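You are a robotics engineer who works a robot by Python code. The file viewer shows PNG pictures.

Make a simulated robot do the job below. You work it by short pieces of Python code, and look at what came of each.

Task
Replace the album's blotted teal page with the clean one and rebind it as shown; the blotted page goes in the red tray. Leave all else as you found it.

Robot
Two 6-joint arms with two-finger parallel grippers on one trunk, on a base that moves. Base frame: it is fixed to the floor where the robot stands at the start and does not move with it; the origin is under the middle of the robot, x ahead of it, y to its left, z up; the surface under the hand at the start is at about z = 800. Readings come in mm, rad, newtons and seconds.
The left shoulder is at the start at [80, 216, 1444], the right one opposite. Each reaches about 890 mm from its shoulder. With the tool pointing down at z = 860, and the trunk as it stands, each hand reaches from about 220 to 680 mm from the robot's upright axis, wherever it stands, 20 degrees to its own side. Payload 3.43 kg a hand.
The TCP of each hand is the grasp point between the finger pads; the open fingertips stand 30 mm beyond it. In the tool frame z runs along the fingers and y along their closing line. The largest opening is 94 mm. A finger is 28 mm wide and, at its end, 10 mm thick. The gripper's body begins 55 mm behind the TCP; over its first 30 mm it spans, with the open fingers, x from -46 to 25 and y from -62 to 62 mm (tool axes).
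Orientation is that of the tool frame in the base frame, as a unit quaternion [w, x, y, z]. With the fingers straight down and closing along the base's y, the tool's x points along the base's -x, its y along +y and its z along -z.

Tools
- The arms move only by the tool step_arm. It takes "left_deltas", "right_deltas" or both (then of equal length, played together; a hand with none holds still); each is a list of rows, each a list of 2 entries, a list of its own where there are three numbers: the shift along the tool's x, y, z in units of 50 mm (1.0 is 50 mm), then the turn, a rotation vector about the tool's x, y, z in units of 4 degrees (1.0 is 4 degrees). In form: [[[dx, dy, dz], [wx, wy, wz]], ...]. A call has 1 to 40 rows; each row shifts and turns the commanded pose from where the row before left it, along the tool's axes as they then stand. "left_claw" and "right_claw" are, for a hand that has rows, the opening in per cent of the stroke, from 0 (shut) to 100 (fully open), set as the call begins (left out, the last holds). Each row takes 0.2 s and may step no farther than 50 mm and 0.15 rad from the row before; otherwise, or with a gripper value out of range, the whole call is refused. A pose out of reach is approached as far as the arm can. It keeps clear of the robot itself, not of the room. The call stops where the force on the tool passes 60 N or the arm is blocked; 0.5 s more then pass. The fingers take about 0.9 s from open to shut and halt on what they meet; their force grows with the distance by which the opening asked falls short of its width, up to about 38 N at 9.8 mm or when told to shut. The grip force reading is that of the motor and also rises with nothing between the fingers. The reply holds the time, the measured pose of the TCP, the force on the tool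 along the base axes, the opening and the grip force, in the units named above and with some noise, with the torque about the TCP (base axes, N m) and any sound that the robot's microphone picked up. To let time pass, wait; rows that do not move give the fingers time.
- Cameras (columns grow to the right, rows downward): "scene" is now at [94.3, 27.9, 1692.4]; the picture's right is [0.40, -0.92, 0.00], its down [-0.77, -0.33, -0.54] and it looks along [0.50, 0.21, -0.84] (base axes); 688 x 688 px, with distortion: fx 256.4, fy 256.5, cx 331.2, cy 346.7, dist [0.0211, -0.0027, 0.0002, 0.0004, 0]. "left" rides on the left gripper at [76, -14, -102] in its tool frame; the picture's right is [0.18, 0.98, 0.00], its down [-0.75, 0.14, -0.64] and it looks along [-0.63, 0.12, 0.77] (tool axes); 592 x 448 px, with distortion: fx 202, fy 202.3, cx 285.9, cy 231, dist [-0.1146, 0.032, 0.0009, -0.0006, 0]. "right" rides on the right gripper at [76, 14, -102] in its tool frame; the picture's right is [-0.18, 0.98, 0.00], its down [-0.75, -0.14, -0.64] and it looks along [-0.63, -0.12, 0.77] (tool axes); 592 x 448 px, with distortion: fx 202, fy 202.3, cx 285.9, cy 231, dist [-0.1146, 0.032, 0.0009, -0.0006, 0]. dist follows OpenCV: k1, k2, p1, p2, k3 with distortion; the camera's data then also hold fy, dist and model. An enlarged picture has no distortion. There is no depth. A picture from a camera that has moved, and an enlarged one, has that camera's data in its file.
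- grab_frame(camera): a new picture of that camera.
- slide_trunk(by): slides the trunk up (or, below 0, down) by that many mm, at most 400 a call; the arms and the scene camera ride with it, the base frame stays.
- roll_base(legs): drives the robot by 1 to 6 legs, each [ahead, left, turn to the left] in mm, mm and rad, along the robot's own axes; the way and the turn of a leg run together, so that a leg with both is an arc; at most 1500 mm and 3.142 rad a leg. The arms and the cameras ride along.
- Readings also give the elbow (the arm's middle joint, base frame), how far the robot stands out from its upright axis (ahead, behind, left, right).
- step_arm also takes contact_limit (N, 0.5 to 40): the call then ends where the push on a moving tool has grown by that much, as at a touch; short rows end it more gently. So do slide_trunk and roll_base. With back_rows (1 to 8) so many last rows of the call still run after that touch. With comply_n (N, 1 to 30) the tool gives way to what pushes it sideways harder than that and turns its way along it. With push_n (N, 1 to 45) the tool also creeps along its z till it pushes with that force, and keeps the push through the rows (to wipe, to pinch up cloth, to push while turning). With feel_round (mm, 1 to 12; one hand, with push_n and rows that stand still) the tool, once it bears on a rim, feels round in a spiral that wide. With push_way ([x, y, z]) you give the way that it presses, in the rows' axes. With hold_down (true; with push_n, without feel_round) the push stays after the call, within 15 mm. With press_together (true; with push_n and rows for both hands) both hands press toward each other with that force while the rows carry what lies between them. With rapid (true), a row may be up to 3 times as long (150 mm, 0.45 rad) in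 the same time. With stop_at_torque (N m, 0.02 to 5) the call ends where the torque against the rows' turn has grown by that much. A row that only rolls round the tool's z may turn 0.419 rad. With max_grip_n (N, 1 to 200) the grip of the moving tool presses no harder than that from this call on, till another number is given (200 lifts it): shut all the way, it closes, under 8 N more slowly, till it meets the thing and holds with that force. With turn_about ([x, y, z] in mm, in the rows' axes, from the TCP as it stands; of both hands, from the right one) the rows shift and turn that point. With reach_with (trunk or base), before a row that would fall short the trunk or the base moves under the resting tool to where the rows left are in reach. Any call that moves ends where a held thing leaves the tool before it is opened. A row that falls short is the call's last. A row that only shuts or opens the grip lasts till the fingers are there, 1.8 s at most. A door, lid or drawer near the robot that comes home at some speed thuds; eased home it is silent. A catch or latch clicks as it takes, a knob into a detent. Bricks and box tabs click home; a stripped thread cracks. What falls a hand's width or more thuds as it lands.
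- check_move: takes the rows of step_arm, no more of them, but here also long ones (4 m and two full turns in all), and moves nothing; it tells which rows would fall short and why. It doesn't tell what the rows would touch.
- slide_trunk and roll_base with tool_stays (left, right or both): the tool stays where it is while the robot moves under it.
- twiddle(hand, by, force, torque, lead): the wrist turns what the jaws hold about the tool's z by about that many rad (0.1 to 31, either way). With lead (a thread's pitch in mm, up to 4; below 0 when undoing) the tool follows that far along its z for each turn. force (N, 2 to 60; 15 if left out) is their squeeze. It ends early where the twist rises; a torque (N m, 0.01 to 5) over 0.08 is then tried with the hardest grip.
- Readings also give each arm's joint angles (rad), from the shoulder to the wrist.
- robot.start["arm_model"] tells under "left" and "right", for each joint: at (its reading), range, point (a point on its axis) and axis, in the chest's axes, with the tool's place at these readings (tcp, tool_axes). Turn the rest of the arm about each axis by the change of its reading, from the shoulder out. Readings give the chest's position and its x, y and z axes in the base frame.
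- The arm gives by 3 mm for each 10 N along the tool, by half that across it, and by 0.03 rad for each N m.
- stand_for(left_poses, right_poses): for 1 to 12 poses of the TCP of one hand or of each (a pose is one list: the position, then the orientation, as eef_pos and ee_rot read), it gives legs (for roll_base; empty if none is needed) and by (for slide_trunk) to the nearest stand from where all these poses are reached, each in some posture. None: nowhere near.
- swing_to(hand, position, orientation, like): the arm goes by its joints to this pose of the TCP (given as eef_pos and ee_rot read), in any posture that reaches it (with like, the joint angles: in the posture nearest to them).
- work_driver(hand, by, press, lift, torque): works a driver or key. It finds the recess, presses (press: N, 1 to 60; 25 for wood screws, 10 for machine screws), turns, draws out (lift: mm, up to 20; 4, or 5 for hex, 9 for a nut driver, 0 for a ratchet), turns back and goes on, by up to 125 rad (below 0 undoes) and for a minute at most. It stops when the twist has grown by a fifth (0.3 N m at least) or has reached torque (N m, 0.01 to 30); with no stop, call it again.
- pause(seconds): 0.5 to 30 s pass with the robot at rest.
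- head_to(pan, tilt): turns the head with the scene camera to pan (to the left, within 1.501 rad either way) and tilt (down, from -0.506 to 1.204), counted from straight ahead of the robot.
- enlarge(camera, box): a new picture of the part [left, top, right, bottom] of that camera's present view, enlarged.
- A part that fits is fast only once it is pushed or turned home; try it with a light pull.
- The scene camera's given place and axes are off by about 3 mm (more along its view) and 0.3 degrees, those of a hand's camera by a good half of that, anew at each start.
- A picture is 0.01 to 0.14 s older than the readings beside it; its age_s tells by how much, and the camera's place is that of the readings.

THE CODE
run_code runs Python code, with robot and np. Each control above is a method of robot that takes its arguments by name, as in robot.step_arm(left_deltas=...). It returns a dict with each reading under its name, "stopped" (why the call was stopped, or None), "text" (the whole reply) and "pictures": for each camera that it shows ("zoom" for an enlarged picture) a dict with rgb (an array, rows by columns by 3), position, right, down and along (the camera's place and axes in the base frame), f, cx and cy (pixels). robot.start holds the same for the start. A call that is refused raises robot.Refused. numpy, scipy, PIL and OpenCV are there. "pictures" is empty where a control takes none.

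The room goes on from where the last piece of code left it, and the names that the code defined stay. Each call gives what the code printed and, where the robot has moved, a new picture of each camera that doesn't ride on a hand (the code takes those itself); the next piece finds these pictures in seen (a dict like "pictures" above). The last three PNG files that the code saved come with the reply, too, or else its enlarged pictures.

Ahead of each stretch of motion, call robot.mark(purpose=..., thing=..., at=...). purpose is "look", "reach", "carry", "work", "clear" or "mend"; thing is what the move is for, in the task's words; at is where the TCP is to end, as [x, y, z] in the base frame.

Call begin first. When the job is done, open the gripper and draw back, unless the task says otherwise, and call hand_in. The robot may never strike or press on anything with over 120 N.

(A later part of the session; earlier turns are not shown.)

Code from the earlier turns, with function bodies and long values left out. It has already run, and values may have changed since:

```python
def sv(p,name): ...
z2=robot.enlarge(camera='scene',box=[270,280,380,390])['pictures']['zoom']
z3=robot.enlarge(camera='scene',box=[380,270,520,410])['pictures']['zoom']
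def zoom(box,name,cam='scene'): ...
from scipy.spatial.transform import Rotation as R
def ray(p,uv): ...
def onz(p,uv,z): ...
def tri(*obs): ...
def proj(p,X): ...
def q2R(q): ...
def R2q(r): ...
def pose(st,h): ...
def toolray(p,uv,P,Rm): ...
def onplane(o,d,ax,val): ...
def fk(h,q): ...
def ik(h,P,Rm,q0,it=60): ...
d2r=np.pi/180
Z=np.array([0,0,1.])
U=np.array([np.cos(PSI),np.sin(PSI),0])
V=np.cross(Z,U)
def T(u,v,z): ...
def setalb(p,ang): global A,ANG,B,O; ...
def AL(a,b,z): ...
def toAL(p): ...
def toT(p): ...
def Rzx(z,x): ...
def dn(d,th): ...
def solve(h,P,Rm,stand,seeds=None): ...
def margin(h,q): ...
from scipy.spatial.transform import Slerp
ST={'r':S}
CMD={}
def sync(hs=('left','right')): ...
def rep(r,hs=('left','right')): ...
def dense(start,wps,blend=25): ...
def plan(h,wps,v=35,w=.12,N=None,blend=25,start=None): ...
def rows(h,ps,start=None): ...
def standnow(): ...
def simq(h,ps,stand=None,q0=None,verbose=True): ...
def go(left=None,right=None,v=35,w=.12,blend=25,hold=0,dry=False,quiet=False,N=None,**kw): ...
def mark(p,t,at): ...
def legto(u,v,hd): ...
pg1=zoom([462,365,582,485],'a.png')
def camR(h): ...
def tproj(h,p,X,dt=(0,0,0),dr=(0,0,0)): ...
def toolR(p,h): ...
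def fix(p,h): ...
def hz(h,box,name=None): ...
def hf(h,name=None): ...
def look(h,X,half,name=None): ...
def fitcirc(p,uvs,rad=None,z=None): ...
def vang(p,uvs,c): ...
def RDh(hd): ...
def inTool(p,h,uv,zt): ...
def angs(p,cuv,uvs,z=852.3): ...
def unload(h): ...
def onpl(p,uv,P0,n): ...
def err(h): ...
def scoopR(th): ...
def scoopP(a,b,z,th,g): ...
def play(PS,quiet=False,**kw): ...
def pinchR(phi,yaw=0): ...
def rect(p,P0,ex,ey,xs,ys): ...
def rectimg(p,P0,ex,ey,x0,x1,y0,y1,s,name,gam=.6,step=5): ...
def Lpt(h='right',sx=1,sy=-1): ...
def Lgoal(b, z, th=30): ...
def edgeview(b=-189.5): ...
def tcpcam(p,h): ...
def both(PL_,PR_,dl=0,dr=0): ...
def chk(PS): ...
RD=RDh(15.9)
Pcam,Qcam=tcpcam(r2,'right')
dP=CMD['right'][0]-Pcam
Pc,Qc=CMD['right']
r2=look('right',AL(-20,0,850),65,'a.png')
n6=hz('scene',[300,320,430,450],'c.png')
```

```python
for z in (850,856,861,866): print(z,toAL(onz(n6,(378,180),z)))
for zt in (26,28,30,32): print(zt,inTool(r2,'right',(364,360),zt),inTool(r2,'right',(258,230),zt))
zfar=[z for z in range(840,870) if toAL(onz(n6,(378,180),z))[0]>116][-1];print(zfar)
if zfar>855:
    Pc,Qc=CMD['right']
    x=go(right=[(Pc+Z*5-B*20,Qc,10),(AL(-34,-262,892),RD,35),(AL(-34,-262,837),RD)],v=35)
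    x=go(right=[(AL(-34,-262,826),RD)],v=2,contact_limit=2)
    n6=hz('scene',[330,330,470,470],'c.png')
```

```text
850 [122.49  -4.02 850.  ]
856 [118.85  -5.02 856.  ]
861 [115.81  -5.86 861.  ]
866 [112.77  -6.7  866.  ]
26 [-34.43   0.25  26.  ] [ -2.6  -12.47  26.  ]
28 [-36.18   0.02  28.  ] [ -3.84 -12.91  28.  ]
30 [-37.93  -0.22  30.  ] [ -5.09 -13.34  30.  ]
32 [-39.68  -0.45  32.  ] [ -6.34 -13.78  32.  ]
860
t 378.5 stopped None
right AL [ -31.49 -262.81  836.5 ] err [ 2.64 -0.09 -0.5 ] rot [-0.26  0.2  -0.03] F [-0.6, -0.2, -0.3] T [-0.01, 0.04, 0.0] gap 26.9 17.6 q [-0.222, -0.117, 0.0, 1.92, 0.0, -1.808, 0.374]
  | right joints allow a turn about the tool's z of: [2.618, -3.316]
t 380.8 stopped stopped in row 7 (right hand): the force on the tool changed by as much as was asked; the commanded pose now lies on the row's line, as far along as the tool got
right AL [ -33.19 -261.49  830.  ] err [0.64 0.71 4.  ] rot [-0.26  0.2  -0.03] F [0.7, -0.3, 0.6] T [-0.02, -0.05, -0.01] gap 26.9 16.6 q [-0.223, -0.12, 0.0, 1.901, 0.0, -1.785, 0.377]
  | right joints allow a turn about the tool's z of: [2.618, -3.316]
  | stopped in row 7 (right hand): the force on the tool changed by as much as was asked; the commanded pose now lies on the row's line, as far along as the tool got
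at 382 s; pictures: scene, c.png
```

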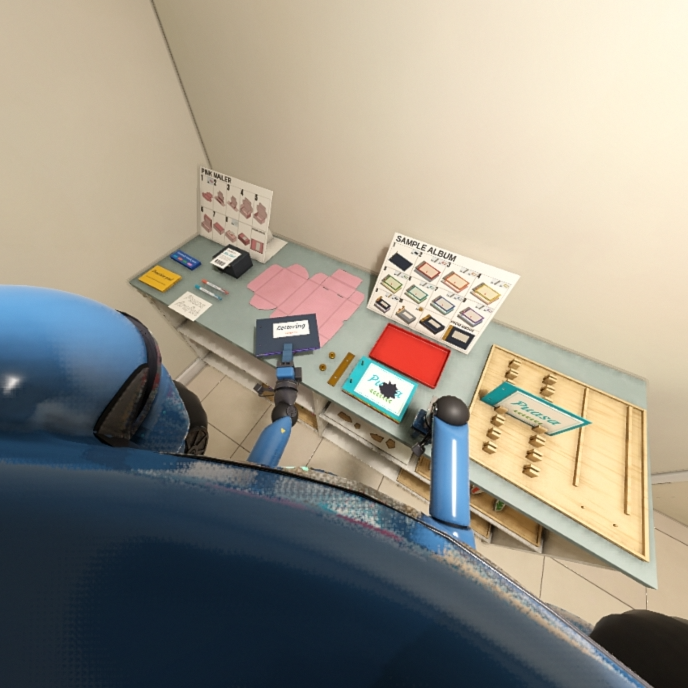

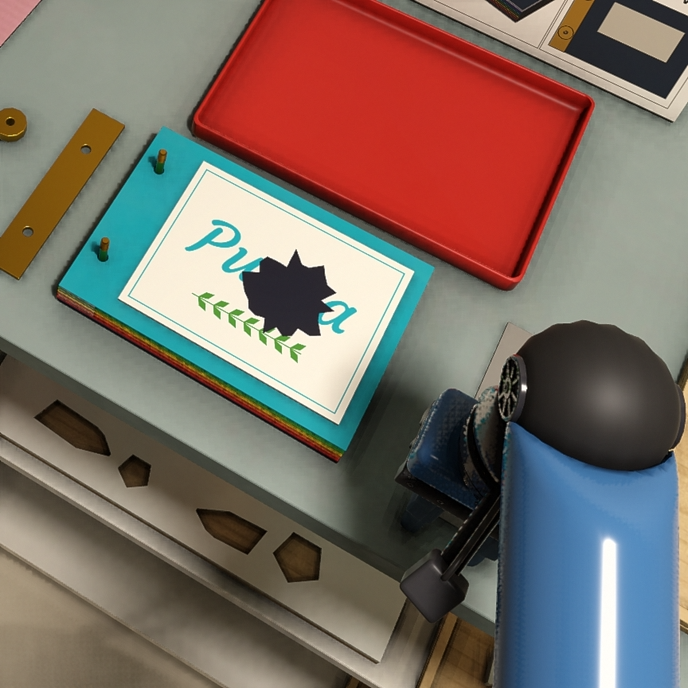

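```python
tr=[toAL(onz(n6,uv,817)) for uv in [(193,125),(514,284),(596,99)]];print(np.array(tr))
print('teal corners',np.array([toAL(onz(n6,uv,824.5)) for uv in [(57,287),(163,127),(434,267),(343,450)]]))
print('posts',toAL(onz(n6,(103,257),824.5)),toAL(onz(n6,(159,169),824.5)))
def scoopP(a,b,z,th,g):
    Q=scoopR(th);return AL(a,b,z)-Q.apply([0,-g/2,30]),Q
Pc,Qc=CMD['right'];SPACER=pose(ST['r'],'right')
mark('clear','spacer',Pc+Z*25)
x=play({'right':[(Pc,Qc),(Pc,Qc),(Pc+Z*4,Qc),(Pc+Z*14,Qc)]},right_claw=40,quiet=True,max_grip_n=200)
Ps,Qs=scoopP(28,-197,821.3,30,14)
Rw=[(AL(-5,-240,872),Slerp([0,1],R.concatenate([RD,Qs]))(.45),30),(Ps+Z*10-B*6,Qs,8),(Ps,Qs)]
go(right=Rw,dry=True)
mark('reach','blotted teal page',Ps)
x=go(right=Rw,right_claw=15)
def edgeview(b=-187.5,a=28,z=824):
    s1=look('right',AL(a-16,b,z),22,'b.png')
    rectimg(s1,AL(0,b,0),A,Z,a-25,a+2,z+13,z-20,20,'c.png')
    n6=look('scene',AL(a-20,-195,z),18)
    rectimg(n6,AL(0,0,z-2),-B,A,175,210,50,-40,8,'a.png',gam=.8)
    print('L',toAL(Lpt()))
    return s1
s1=edgeview()
```

```text
[[ 132.75    5.68  817.  ]
 [ 137.46 -238.56  817.  ]
 [ 313.25 -238.23  817.  ]]
teal corners [[ -33.81   22.78  824.5 ]
 [ 115.11   22.1   824.5 ]
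 [ 115.87 -187.06  824.5 ]
 [ -32.5  -186.03  824.5 ]]
posts [  1.97   7.53 824.5 ] [ 82.85   7.89 824.5 ]
right n 11 maxerr 0.0 margin 0.18 maxdq 0.12 qend [ 0.21 -0.    0.    1.49  1.04 -1.58 -0.1 ]
every row is in reach
t 387.5 stopped None
right AL [  28.16 -220.22  842.4 ] err [ 0.36 -0.67  0.04] rot [0.37 0.05 0.42] F [0.3, 0.9, 0.5] T [0.02, 0.0, 0.01] gap 14.1 0.2 q [0.216, 0.003, 0.0, 1.485, 1.047, -1.59, -0.106]
  | right joints allow a turn about the tool's z of: [2.967, -2.793]
L [  14.51 -197.73  821.43]
at 390 s; pictures: scene, b.png, c.png, a.png
```

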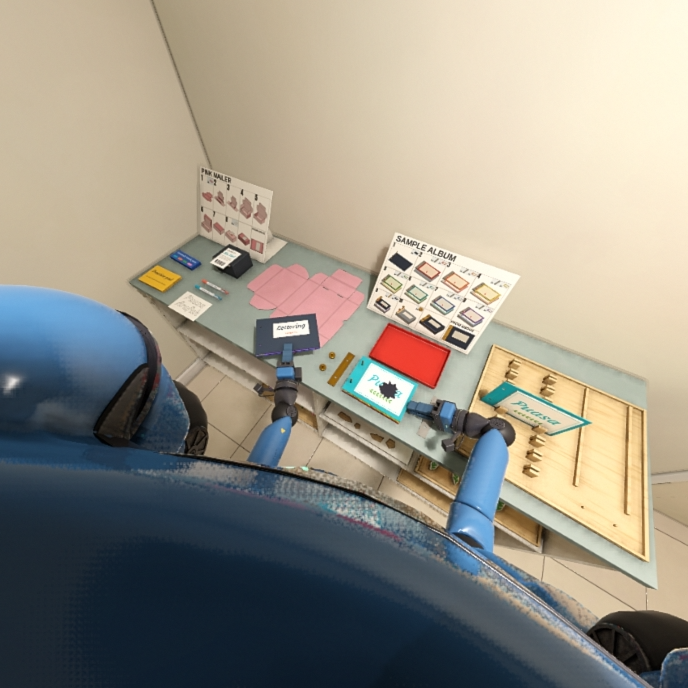

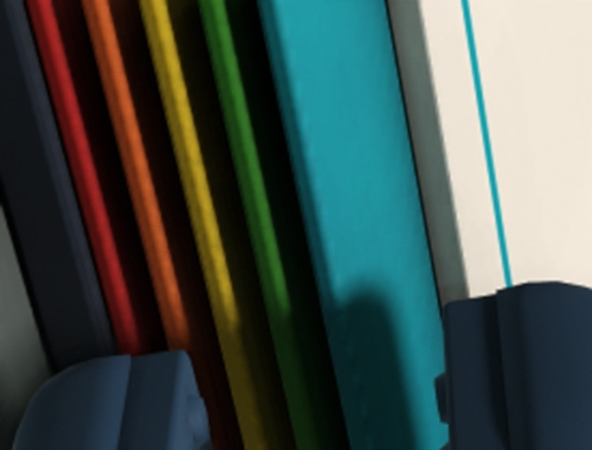

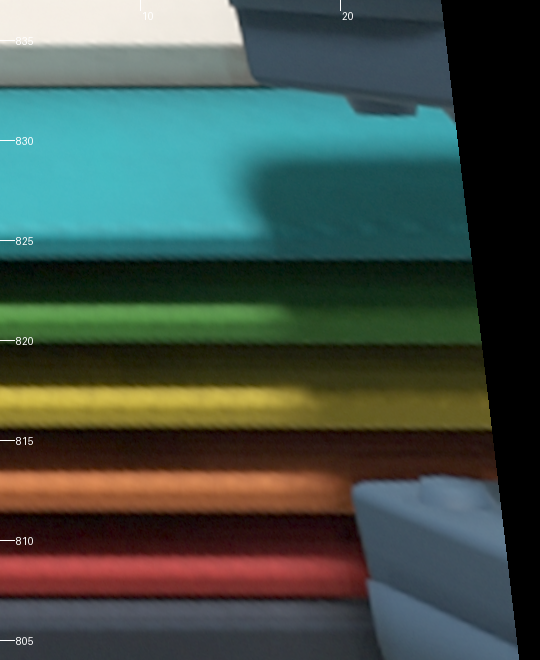

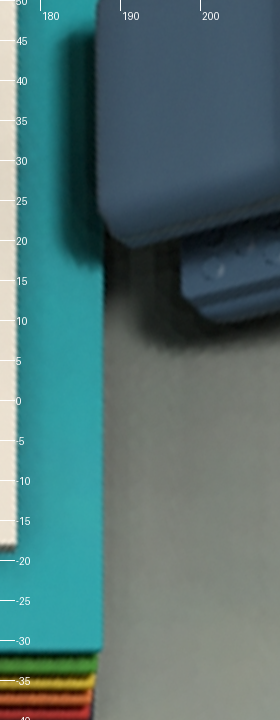

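```python
Pc,Qc=CMD['right']
x=go(right=[(Pc+B*6.5+Z*1.1,Qc)],v=3,quiet=True)
x=go(right=[(Pc+B*9.6+Z*1.1,Qc)],v=.8,contact_limit=1.0)
s1=edgeview()
```

```text
t 395.2 stopped None
right AL [  28.8 -207.4  842.9] err [ 0.09  2.6  -0.56] rot [0.27 0.04 0.43] F [-0.1, 0.0, -0.3] T [0.0, -0.02, 0.0] gap 14.1 0.1 q [0.188, 0.002, 0.0, 1.492, 1.049, -1.567, -0.087]
  | right joints allow a turn about the tool's z of: [2.967, -2.793]
L [  15.14 -184.95  821.89]
at 398 s; pictures: scene, b.png, c.png, a.png
```

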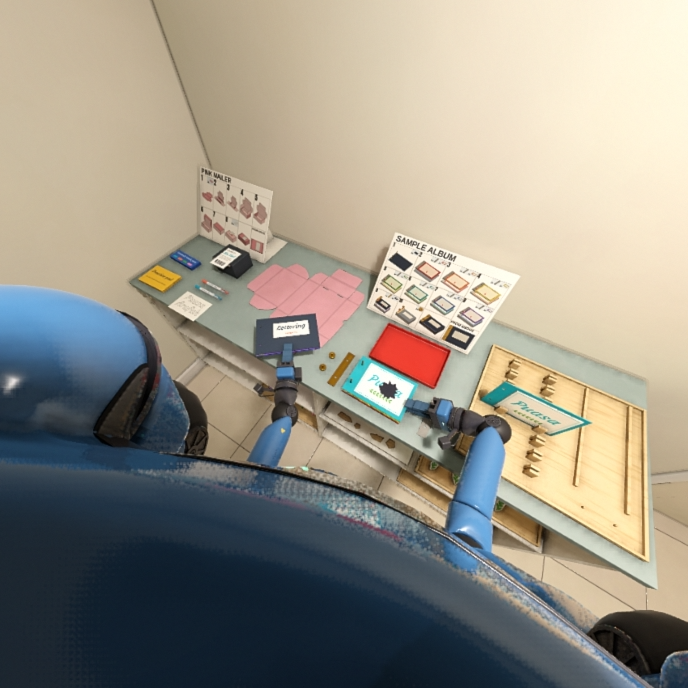

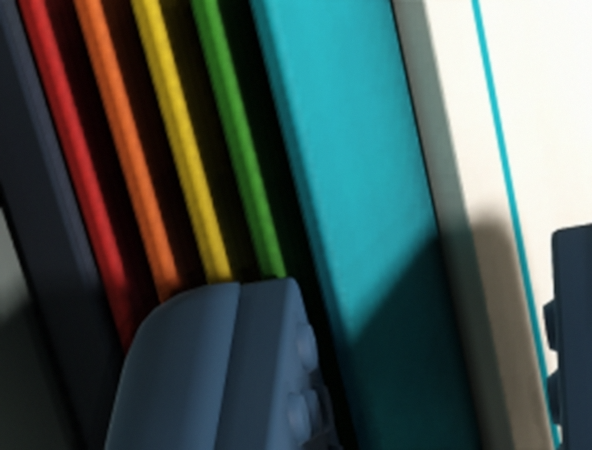

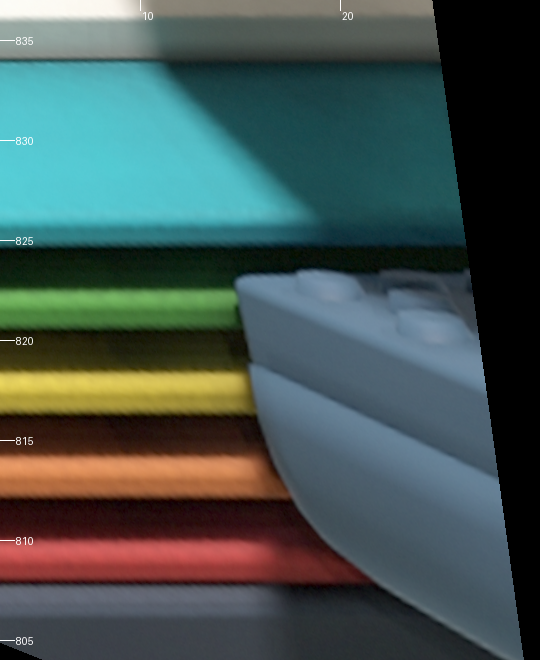

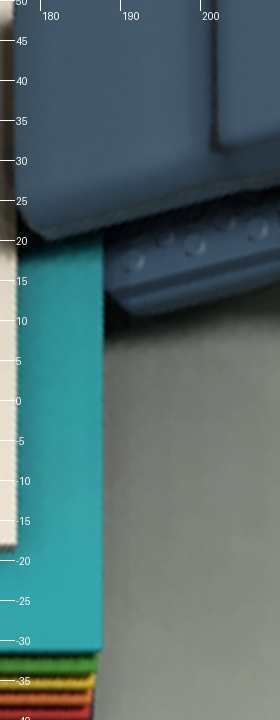

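```python
Pc,Qc=CMD['right']
L0=Pc+Qc.apply([0,-7,30])
def Lp(db,dz,th,bl=2):
    Q=scoopR(th);return (L0+B*db+Z*dz-Q.apply([0,-7,30]),Q,bl)
Q12=scoopR(12)
Pf=Pc+B*29.35+Z*25.4
mark('work','blotted teal page',Pf)
x=go(right=[Lp(1.3,1.8,30,.3),Lp(2.3,13,30,2)],v=2.2,quiet=True)
s1=look('right',Lpt(),30,'b.png')
x=go(right=[Lp(4.5,26,21,4),(Pf-Q12.apply([0,0,27]),Q12)],v=5,w=.05)
s1=look('right',Lpt(),30,'a.png')
n6=hz('scene',[330,330,470,470],'c.png')
```

```text
t 404.6 stopped None
right AL [  28.45 -208.24  873.6 ] err [ 0.79 -1.13 -0.88] rot [-0.03 -0.1   0.29] F [0.4, -0.6, -0.6] T [-0.01, -0.02, 0.0] gap 14.2 0.5 q [0.246, 0.026, 0.0, 1.372, 1.347, -1.628, -0.192]
  | right joints allow a turn about the tool's z of: [3.142, -2.793]
at 407 s; pictures: scene, b.png, a.png, c.png
```

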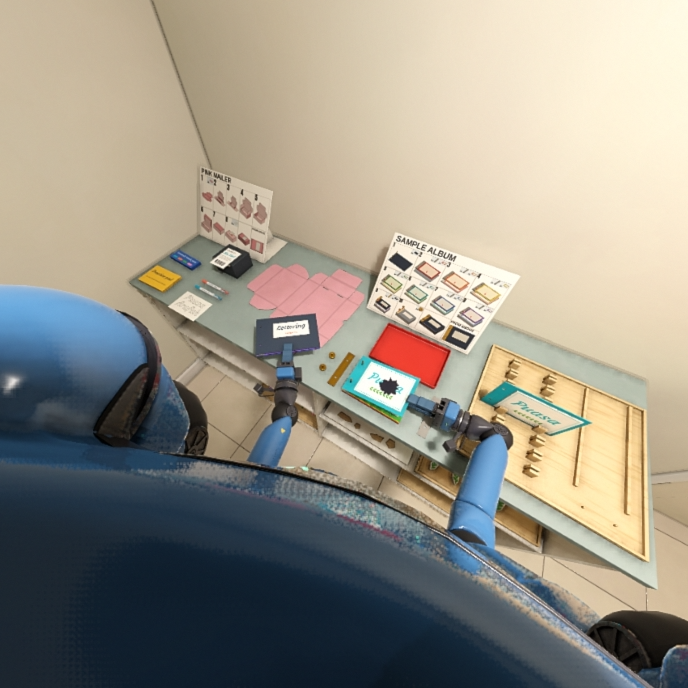

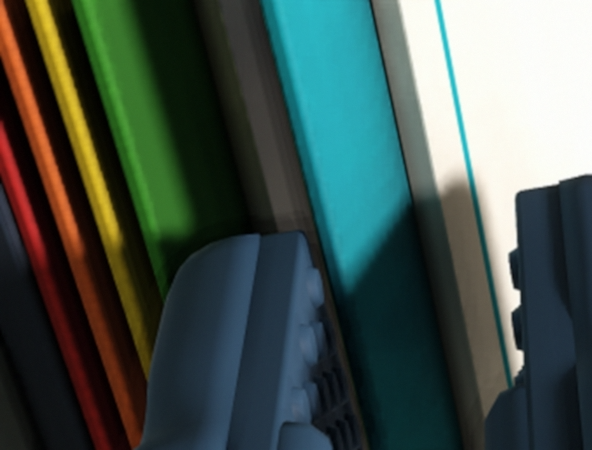

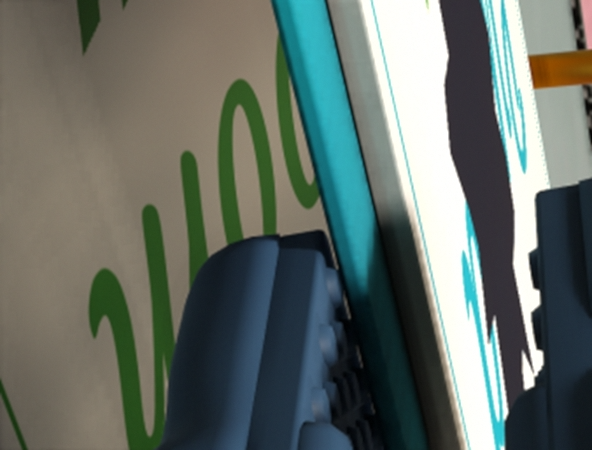

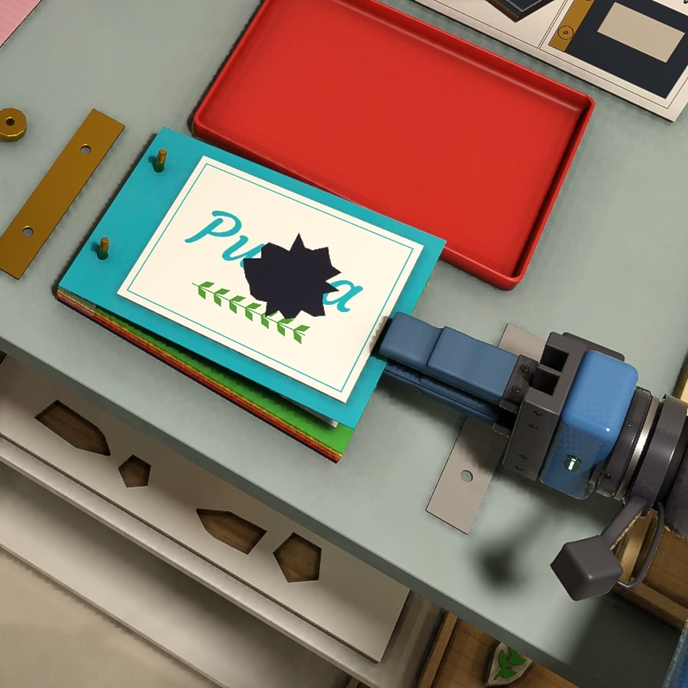

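```python
mark('reach','blotted teal page',Pf)
x=go(right=[(Pf,Q12)],v=8,quiet=True)
x=play({'right':[CMD['right']]*4},right_claw=0)
TEAL_MEAS=pose(x,'right');TEAL_CMD=CMD['right']
tref=hf('right');tref1=look('right',AL(40,8,835),40,'b.png');tref2=hz('scene',[330,330,470,470])
mark('carry','blotted teal page',T(823,0,850))
x=go(right=[(Pf+Z*38,Q12)],v=5,contact_limit=4)
s1=look('right',AL(40,8,855),40,'a.png')
n6=hz('scene',[330,330,470,470],'c.png')
```

```text
t 410.1 stopped None
right AL [  28.53 -182.06  871.1 ] err [ 0.93 -1.33  2.24] rot [0.41 0.21 0.35] F [-0.9, -1.2, 0.6] T [0.19, 0.19, -0.01] gap 3.4 37.6 q [0.173, 0.026, 0.0, 1.351, 1.37, -1.555, -0.192]
  | right joints allow a turn about the tool's z of: [3.142, -2.793]
t 415.2 stopped None
right AL [  29.19 -181.21  907.2 ] err [ 1.33 -0.33  0.34] rot [ 0.14 -0.17  0.22] F [-0.1, 0.0, -0.5] T [-0.07, -0.01, -0.02] gap 3.4 38.1 q [0.171, -0.002, 0.0, 1.508, 1.361, -1.578, -0.07]
  | right joints allow a turn about the tool's z of: [2.967, -2.793]
at 417 s; pictures: scene, b.png, a.png, c.png
```

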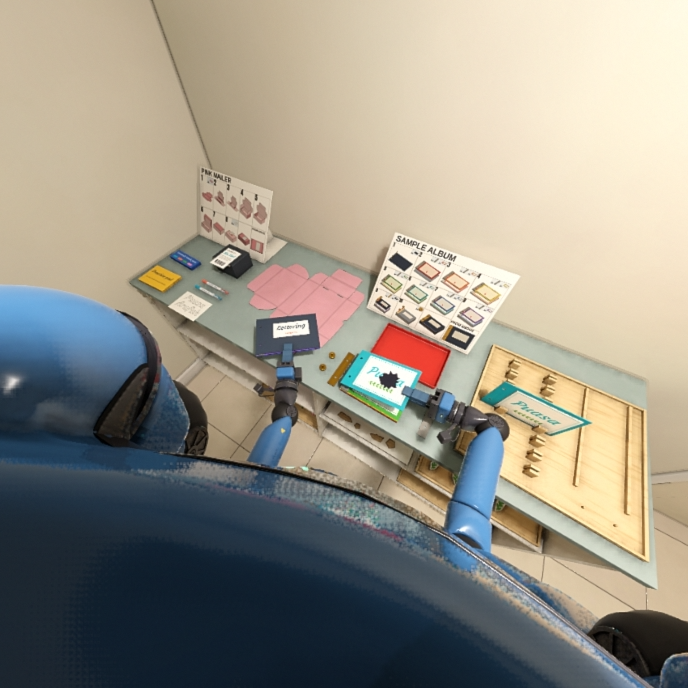

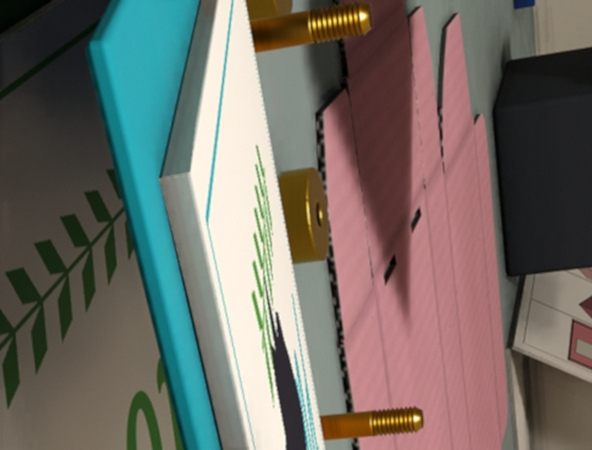

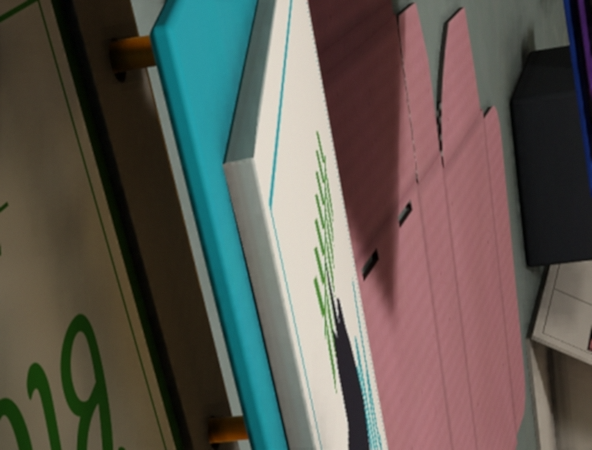

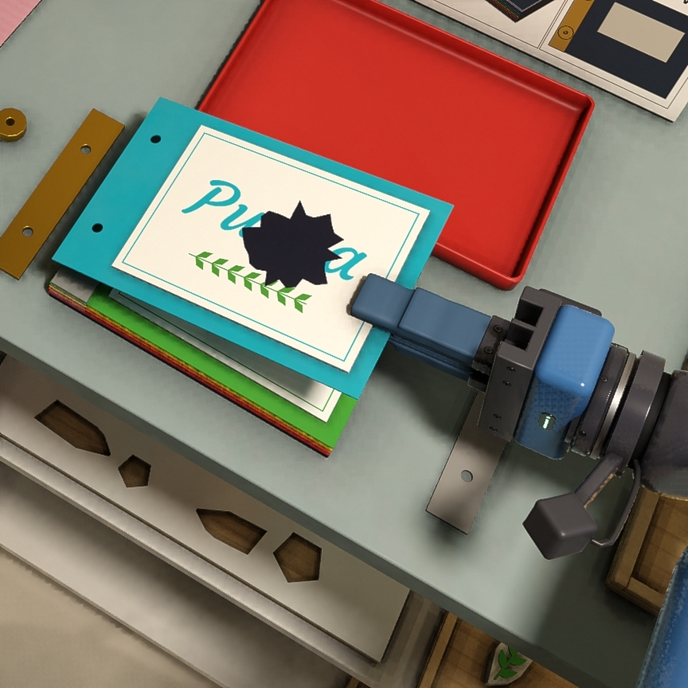

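```python
P,Q=pose(ST['r'],'right');ny=Q.apply([0,1,0])
for uv in [(97,228),(156,139),(51,258),(159,97),(453,206),(359,399)]:
    X=onpl(n6,uv,P,ny);print(uv,Q.inv().apply(X-P),toAL(X))
t1=hz('scene',[355,305,465,415])
rectimg(t1,AL(0,0,817),-B,A,-30,270,340,100,3,'a.png',gam=.9,step=10)
print(tri((z2,(552,124)),(n6,(596,99))),tri((z2,(536,323)),(n6,(514,286))))
pg=hz('scene',[465,365,605,505],'b.png')
```

```text
(97, 228) [ 28.7   -0.   199.48] [ -0.12  13.86 865.92]
(156, 139) [-51.28  -0.   198.66] [ 79.86  13.37 866.37]
(51, 258) [ 61.85  -0.   215.12] [-33.32  29.04 862.58]
(159, 97) [-84.22  -0.   214.04] [112.76  28.54 863.31]
(453, 206) [-84.9    0.     5.21] [ 114.07 -175.78  906.42]
(359, 399) [61.55 -0.    5.29] [ -32.37 -176.27  905.9 ]
(array([883.44, 236.62, 828.6 ]), [0.25, 0.25]) (array([730.64, 189.21, 803.24]), [0.39, 0.39])
at 421 s; pictures: a.png, b.png
```

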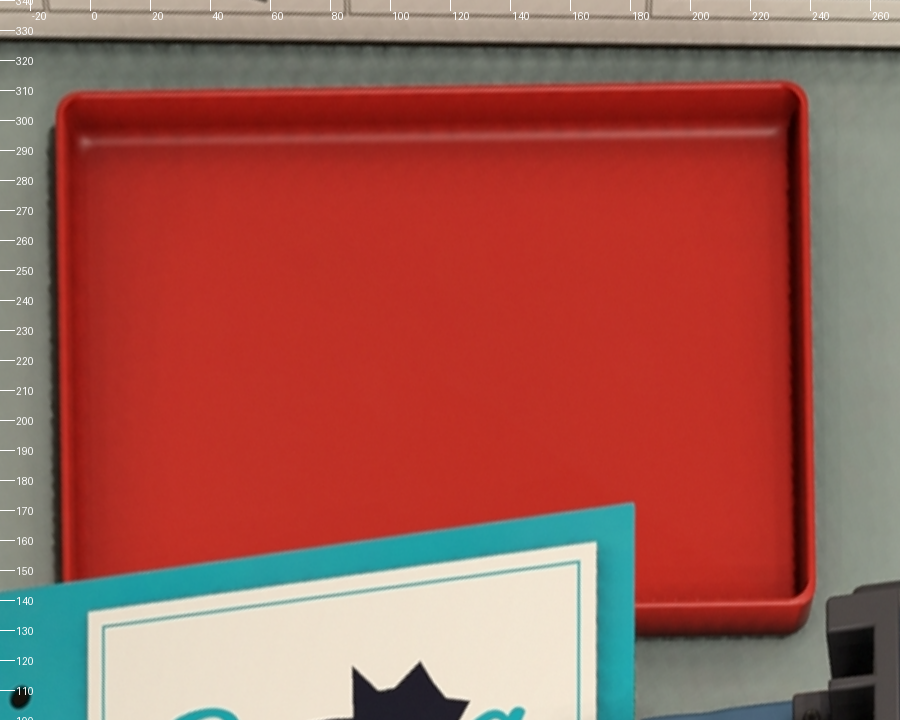

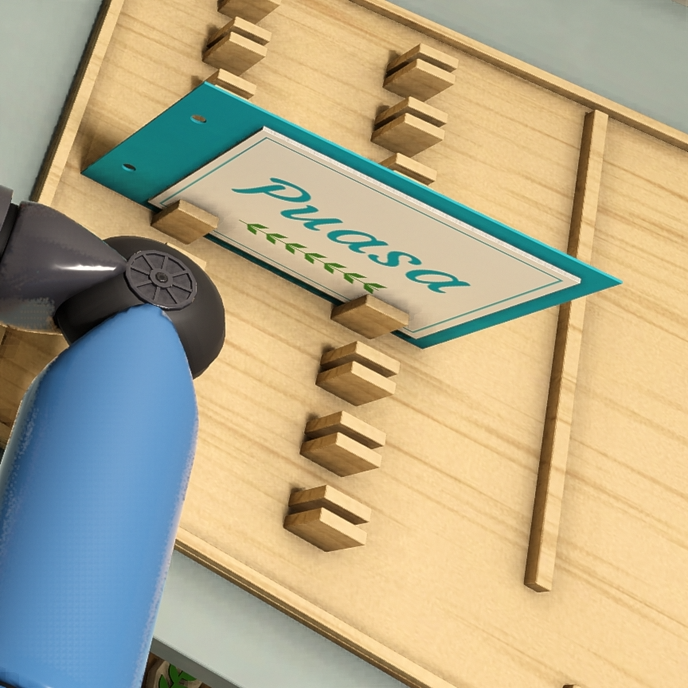

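```python
CP={}
for n,ob in dict(tl=[(pg1,(180,159)),(pg,(206,82))],tr=[(pg1,(619,380)),(pg,(622,282)),(z3,(358,200))],bl=[(pg1,(55,247)),(pg,(81,172))],br=[(pg1,(419,442)),(pg,(424,347)),(z3,(291,309))]).items():
    X,e=tri(*ob);CP[n]=X;print(n,toAL(X),toT(X),e)
for n,uv,z in [('tl',(206,82),954),('tr',(622,282),954),('bl',(81,172),806),('br',(424,347),806)]: print(n,toAL(onz(pg,uv,z)),toT(onz(pg,uv,z)))
def armpts(h,q,st=None):
    st=st or standnow();c=np.array([st[0],st[1],st[3]]);Rc=R.from_rotvec([0,0,st[2]])
    p,r_,pts,ax=fk(h,q);return Rc.apply(pts)+c,Rc.apply(p)+c
pts,p=armpts('right',ST['r']['right_joint angles']);print(toAL(pts[5]),toAL(p),proj(pg,pts[5]))
d=np.linalg.norm(pts[5]-pg['position']);print('ball radius',(226-60)/2/pg['f']*((pts[5]-pg['position'])@pg['along']))
```

```text
tl [ 179.81 -380.53  953.35] [ 788.1  -169.13  953.35] [0.04, 0.04]
tr [ 170.46 -584.91  961.26] [ 775.9  -373.36  961.26] [1.02, 0.33, 0.88]
bl [ 191.31 -383.63  792.87] [ 799.56 -172.39  792.87] [0.11, 0.11]
br [ 175.65 -586.18  813.26] [ 781.07 -374.71  813.26] [0.19, 0.54, 0.46]
tl [ 179.31 -380.25  954.  ] [ 787.61 -168.85  954.  ]
tr [ 176.36 -589.65  954.  ] [ 781.73 -378.18  954.  ]
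bl [ 182.82 -379.53  806.  ] [ 791.13 -168.18  806.  ]
br [ 180.97 -590.57  806.  ] [ 786.34 -379.17  806.  ]
[  29.93 -382.07  950.05] [  29.14 -181.53  907.54] [[140.17 309.45]]
ball radius 43.05655643793262
at 421 s; pictures: none, as the robot has not moved
```

```python
TA=np.array([np.cos(16.65*d2r),np.sin(16.65*d2r),0]);TB=np.cross(Z,TA)
def trR(th): return Rzx(dn(TB,th),-TA)
SP0=AL(210,0,0)   # where the page's spine is to lie, on the hand's line
def tr_hold(zs,th): 
    Q=trR(th);return SP0+Z*zs-Q.apply([0,-1.9,215]),Q
def tr_rel(phi,s,th,g=45):
    E=SP0+Z*803-TB*210*np.cos(phi*d2r)+Z*210*np.sin(phi*d2r);Q=trR(th)
    return E+Q.apply([0,g/2,s-30]),Q
cp=np.array([AL(179,b,z) for b in np.linspace(-380,-590,15) for z in np.linspace(806,955,8)])
def clearance(h,ps,q0=None,st=None):
    q=np.array(q0 if q0 is not None else ST['r'][h+'_joint angles']);m=999
    for P,Q in ps:
        q,_,_=simq(h,[(P,Q)],q0=q,verbose=False,stand=st);pts,p=armpts(h,q,st)
        seg=np.vstack([np.linspace(pts[3],pts[5],15),np.linspace(pts[5],P-Q.apply([0,0,80]),6)])
        m=min(m,np.linalg.norm(seg[:,None]-cp[None],axis=2).min())
    return m,q
W1=[(CMD['right'][0]+Z*12+A*10,Q12,10),(AL(110,-180,975),trR(28),40),tr_hold(850,32)+(15,),tr_hold(810,32)]
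ps=plan('right',W1);simq('right',ps);m,q=clearance('right',ps);print(m)
print('spine z',np.array([toAL(P+Q.apply([0,-2,215])) for P,Q in ps]).round(0).tolist())
W2=[tr_rel(26,25,33),tr_rel(18,18,43),tr_rel(10,10,51),tr_rel(5,4,55),tr_rel(4,-8,55)]
ps2=plan('right',W2,v=15,w=.06,start=ps[-1]);simq('right',ps2,q0=q);print(clearance('right',ps2,q)[0])
print(robot.check_move(right_deltas=rows('right',ps+ps2)[:40])['text'])
```

```text
right n 9 maxerr 0.0 margin 0.35 maxdq 0.18 qend [ 0.11  0.54  0.    1.    1.01 -1.54 -0.01]
86.80655600278426
spine z [[34.0, 29.0, 867.0], [52.0, 26.0, 872.0], [79.0, 19.0, 872.0], [108.0, 11.0, 870.0], [142.0, 6.0, 865.0], [176.0, 3.0, 857.0], [208.0, 0.0, 844.0], [210.0, -0.0, 819.0], [210.0, -0.0, 810.0]]
right n 10 maxerr 0.0 margin 0.48 maxdq 0.06 qend [ 0.07  0.55  0.    0.97  0.61 -1.49  0.03]
83.89647685817296
every row is in reach
at 423 s; pictures: scene
```

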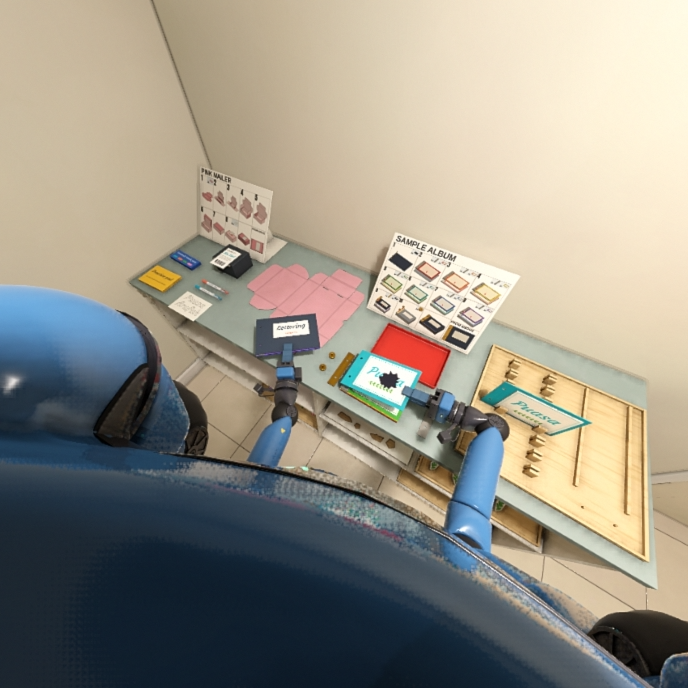

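```python
mark('carry','blotted teal page',tr_hold(804,32)[0])
W1=[(CMD['right'][0]+Z*14+A*10,Q12,10),(AL(110,-180,979),trR(28),40),tr_hold(855,32)+(15,),tr_hold(812,32)]
x=go(right=W1,v=28,w=.08)
n6=hz('scene',[345,300,475,430],'b.png')
x=go(right=[tr_hold(800,32)],v=2,contact_limit=1.0)
n6=hz('scene',[345,300,475,430],'c.png')
```

```text
t 426.6 stopped None
right AL [ 211.9  -180.75  929.3 ] err [-0.6   0.41  1.76] rot [0.21 0.03 0.19] F [-0.6, 0.5, -0.2] T [-0.04, -0.01, -0.01] gap 3.4 37.6 q [0.117, 0.539, 0.0, 1.019, 1.016, -1.545, 0.0]
  | right joints allow a turn about the tool's z of: [2.967, -2.967]
t 430.0 stopped stopped in row 8 (right hand): the force on the tool changed by as much as was asked; the commanded pose now lies on the row's line, as far along as the tool got
right AL [ 211.92 -181.06  921.  ] err [-0.5   0.11  5.46] rot [0.3  0.05 0.18] F [0.1, -0.5, -1.2] T [-0.03, 0.03, -0.03] gap 3.4 37.9 q [0.117, 0.548, 0.0, 0.977, 1.019, -1.529, -0.026]
  | right joints allow a turn about the tool's z of: [2.967, -2.967]
  | stopped in row 8 (right hand): the force on the tool changed by as much as was asked; the commanded pose now lies on the row's line, as far along as the tool got
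at 431 s; pictures: scene, b.png, c.png
```

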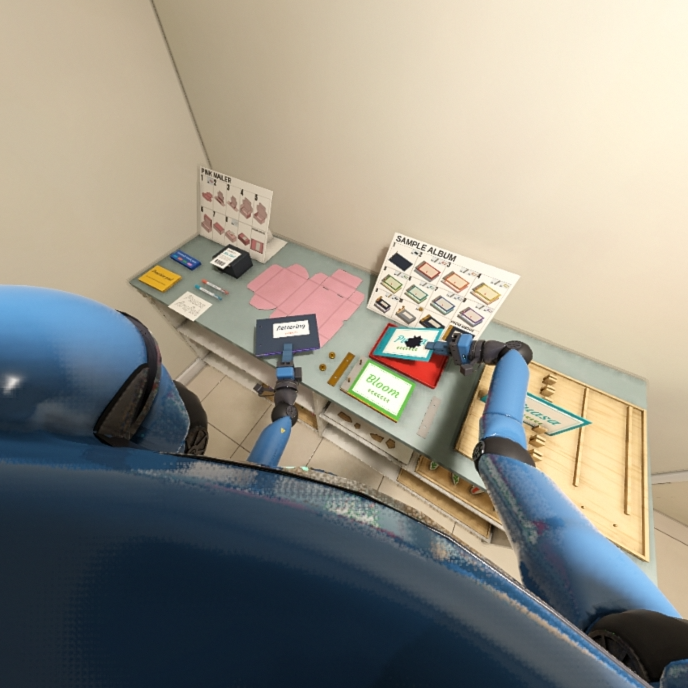

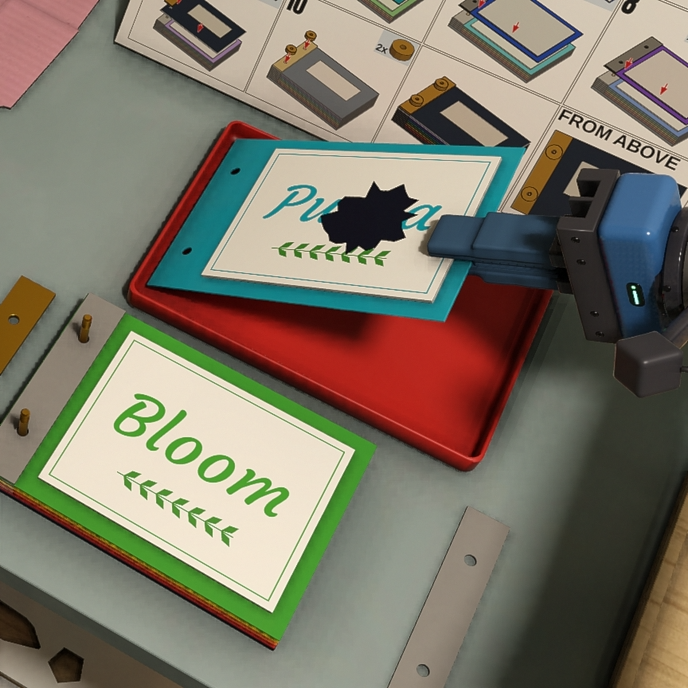

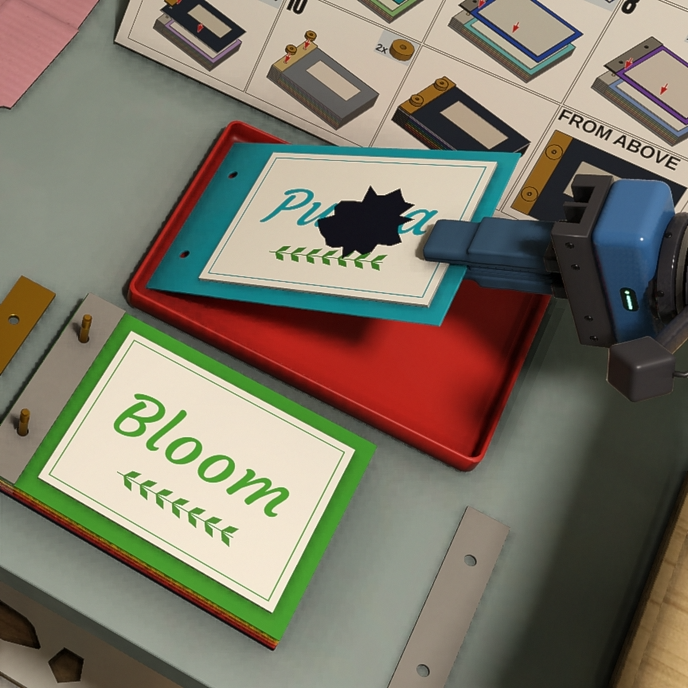

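```python
mark('carry','blotted teal page',tr_rel(4,-8,55)[0])
W2=[tr_rel(26,25,33),tr_rel(18,18,43),tr_rel(10,10,51),tr_rel(5.3,4,55)+(2,),tr_rel(4.5,-7,55)]
ps=[CMD['right']]*3+plan('right',W2,v=10,w=.045)
x=play({'right':ps},right_claw=48)
n6=hz('scene',[345,300,475,430],'c.png')
s1=hf('right','a.png')
```

```text
t 435.1 stopped None
right AL [ 215.28 -211.97  863.5 ] err [2.36 0.84 0.81] rot [-0.05 -0.13  0.19] F [0.4, 0.3, -0.5] T [-0.02, -0.05, 0.02] gap 44.7 0.0 q [0.068, 0.559, 0.0, 0.97, 0.611, -1.494, 0.03]
  | right joints allow a turn about the tool's z of: [2.967, -2.967]
at 437 s; pictures: scene, c.png, a.png
```

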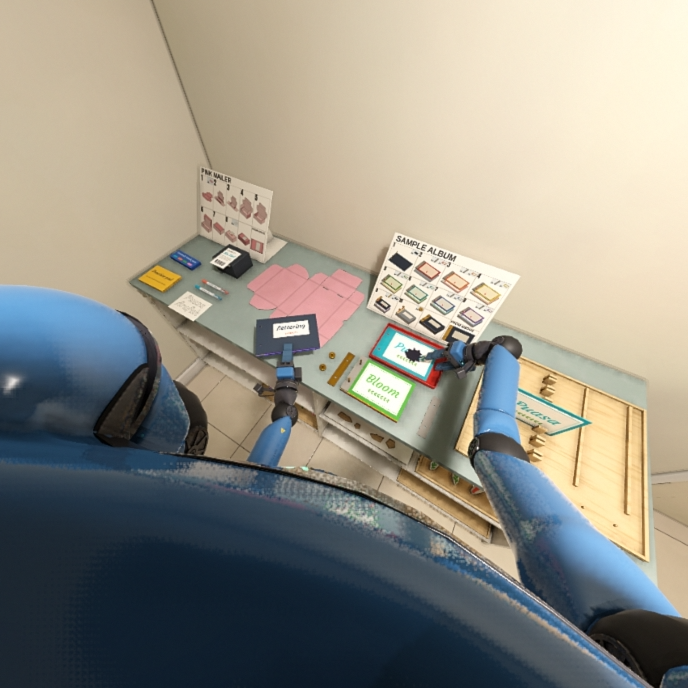

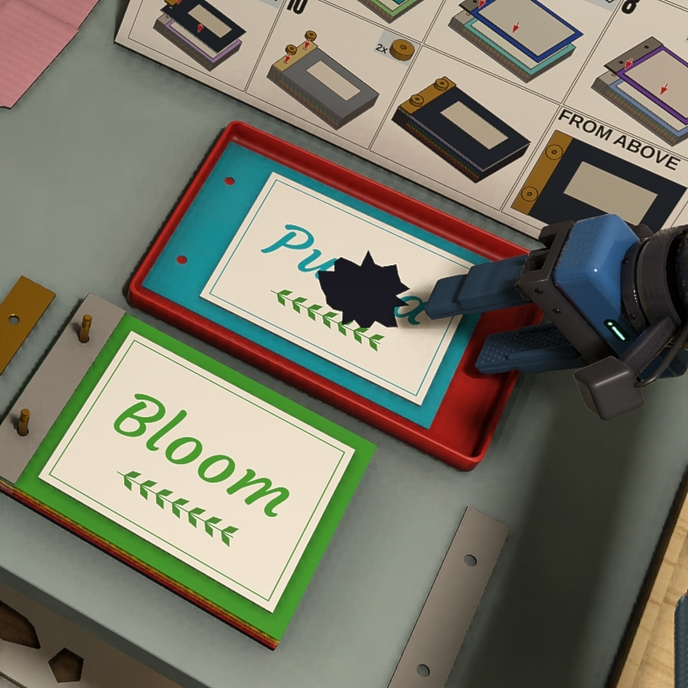

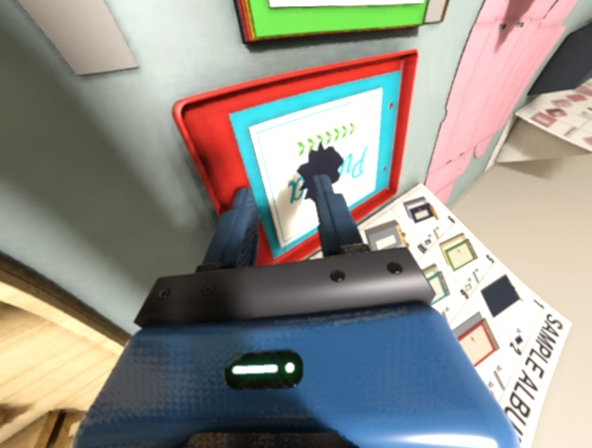

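```python
print('rail top end',[ (toAL(X),e) for X,e in [tri((pg,(536,581)),(z3,(393,419)))]],'rail bottom',toAL(onz(pg,(546,592),806)),toAL(onz(pg,(540,584),818)))
print('block',[(toAL(X),e) for X,e in [tri((pg,(324,486)),(z3,(253,413))),tri((pg,(368,510)),(z3,(283,416)))]])
CB=-590;CA=178
PD=(CP['tl']-CP['tr']);PD=AL(179.3,-380.25,0)-AL(176.4,-589.65,0);PD/=np.linalg.norm(PD)
PU=Z-np.cross(PD,Z)*np.sin(1.5*d2r);PU/=np.linalg.norm(PU)
print(PD@A,PU@A)
def rackpose(al,back=0,zg=928):
    zt=PD*np.cos(al*d2r)-PU*np.sin(al*d2r);Q=Rzx(zt,-PU)
    return AL(176,-588,zg)-zt*back,Q
sn=standnow();print(toT([sn[0],sn[1],0]),sn)
for al in (6,12):
  for dv,du,dh in [(-330,0,0),(-400,0,0),(-450,0,0),(-400,15,0),(-400,0,8),(-350,0,12)]:
    p=np.array([sn[0],sn[1],0])+V*dv+U*du;st=(p[0],p[1],sn[2]+dh*d2r,sn[3])
    out=[]
    for P,Q in [rackpose(al,50),rackpose(al,0),(rackpose(al,0)[0]+Z*45,rackpose(al,0)[1])]:
        s=solve('right',P,Q,st,[[0,.5,0,1,1.3,-1.57,-1.6],[0,.5,0,1,1.3,-1.57,1.6]]);out.append([(q[[0,1,3,4,5,6]].round(2).tolist()) for q in s][:1])
    print(al,dv,du,dh,out)
```

```text
rail top end [(array([  63.58, -649.69,  827.91]), [0.74, 0.74])] rail bottom [  71.09 -668.67  806.  ] [  67.57 -657.51  818.  ]
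block [(array([  45.45, -534.52,  842.15]), [0.6, 0.6]), (array([  45.2 , -557.28,  842.75]), [0.74, 0.74])]
0.013847764726916704 -0.026165475150662428
[178.53  44.89   0.  ] (158.1, 94.3, np.float64(0.4309970240585755), 1369.7)
6 -330 0 0 [[[0.42, 0.51, 0.8, 1.4, -1.79, -1.89]], [[0.33, 0.47, 0.85, 1.43, -1.7, -1.86]], [[0.33, 0.42, 1.08, 1.45, -1.72, -1.69]]]
6 -400 0 0 [[[0.29, 0.44, 0.91, 1.44, -1.66, -1.82]], [[0.19, 0.44, 0.9, 1.47, -1.56, -1.83]], [[0.19, 0.39, 1.12, 1.47, -1.58, -1.66]]]
6 -450 0 0 [[[0.19, 0.42, 0.94, 1.47, -1.56, -1.8]], [[0.08, 0.44, 0.9, 1.49, -1.46, -1.82]], [[0.08, 0.39, 1.12, 1.47, -1.48, -1.65]]]
6 -400 15 0 [[[0.29, 0.39, 1.0, 1.45, -1.67, -1.79]], [[0.19, 0.38, 1.0, 1.46, -1.57, -1.79]], [[0.19, 0.34, 1.2, 1.47, -1.58, -1.63]]]
6 -400 0 8 [[[0.47, 0.35, 1.05, 1.44, -1.71, -1.78]], [[0.37, 0.34, 1.06, 1.46, -1.61, -1.78]], [[0.37, 0.31, 1.25, 1.47, -1.62, -1.62]]]
6 -350 0 12 [[[0.67, 0.36, 1.04, 1.41, -1.84, -1.8]], [[0.57, 0.33, 1.08, 1.43, -1.74, -1.79]], [[0.57, 0.3, 1.26, 1.46, -1.76, -1.63]]]
12 -330 0 0 [[[0.42, 0.47, 0.96, 1.32, -1.78, -1.79]], [[0.32, 0.44, 0.97, 1.34, -1.68, -1.79]], [[0.32, 0.41, 1.17, 1.36, -1.72, -1.63]]]
12 -400 0 0 [[[0.28, 0.41, 1.05, 1.35, -1.65, -1.73]], [[0.18, 0.41, 1.02, 1.36, -1.55, -1.74]], [[0.18, 0.38, 1.2, 1.36, -1.58, -1.58]]]
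12 -450 0 0 [[[0.18, 0.4, 1.08, 1.36, -1.55, -1.7]], [[0.08, 0.41, 1.01, 1.38, -1.45, -1.72]], [[0.08, 0.38, 1.2, 1.36, -1.48, -1.56]]]
12 -400 15 0 [[[0.28, 0.36, 1.13, 1.35, -1.66, -1.7]], [[0.18, 0.36, 1.1, 1.36, -1.55, -1.71]], [[0.18, 0.33, 1.28, 1.36, -1.59, -1.56]]]
12 -400 0 8 [[[0.46, 0.33, 1.18, 1.35, -1.7, -1.69]], [[0.36, 0.32, 1.16, 1.36, -1.6, -1.7]], [[0.36, 0.3, 1.33, 1.36, -1.63, -1.55]]]
12 -350 0 12 [[[0.66, 0.34, 1.16, 1.33, -1.83, -1.73]], [[0.56, 0.31, 1.18, 1.34, -1.73, -1.72]], [[0.56, 0.29, 1.34, 1.37, -1.76, -1.57]]]
at 437 s; pictures: none, as the robot has not moved
```

```python
STAND1=list(ST['r']['robot x, y, heading']);print(STAND1)
AL8=8
Pg,Qg=rackpose(AL8)
Pc,Qc=CMD['right']
Wp=[(Pc+Z*45+B*5,Qc,25),(AL(90,-225,935),Slerp([0,1],R.concatenate([Qc,Qg]))(.3),40),(AL(62,-315,945),Qg)]
ps=plan('right',Wp);simq('right',ps);print(clearance('right',ps)[0]);print(robot.check_move(right_deltas=rows('right',ps))['text'])
print('lowest',min(min((P+Q.apply(c))[2] for c in [(98,14,-102),(0,-35,30),(25,-62,-55)]) for P,Q in ps[2:]))
mark('reach','clean teal page',Pg)
x=go(right=Wp,right_claw=30)
s=toT([STAND1[0],STAND1[1],0]);leg=legto(s[0],s[1]-320,STAND1[2]);print(leg)
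x=robot.roll_base(legs=[leg]);ST['r']=x;sync();rep(x);print(x['robot x, y, heading'])
pg=look('scene',AL(178,-500,880),70,'a.png')
s1=hf('right','b.png')
```

```text
[156.5, 96.1, 0.435]
right n 18 maxerr 0.0 margin 0.10 maxdq 0.21 qend [ 0.51  0.14  0.    1.41  1.42 -1.9  -1.67]
97.30335446507952
every row is in reach
lowest 861.8114051735355
t 443.1 stopped None
right AL [  63.9  -315.97  945.3 ] err [ 2.09 -0.42  0.3 ] rot [-0.15 -0.22  0.21] F [-0.4, -0.7, 0.6] T [-0.01, -0.02, 0.02] gap 28.6 0.1 q [0.513, 0.147, 0.0, 1.407, 1.414, -1.908, -1.669]
  | right joints allow a turn about the tool's z of: [4.538, -1.222]
[-45.77206886384023, -316.70951629517526, 0.0]
t 446.5 stopped None
left AL [ -45.72 -108.71  904.  ] err [0. 0. 0.] rot [0. 0. 0.] F [0.1, 0.8, -2.6] T [-0.13, 0.08, 0.01] gap 10.3 37.5 q [0.126, -0.443, 0.0, 1.751, -2.178, -0.408, 0.656]
right AL [  67.94 -639.77  943.8 ] err [0. 0. 0.] rot [0. 0. 0.] F [0.9, -0.3, 0.9] T [0.03, 0.01, 0.0] gap 28.6 0.1 q [0.513, 0.147, 0.0, 1.407, 1.415, -1.908, -1.667]
[245.0, -214.1, 0.429]
at 449 s; pictures: scene, a.png, b.png
```

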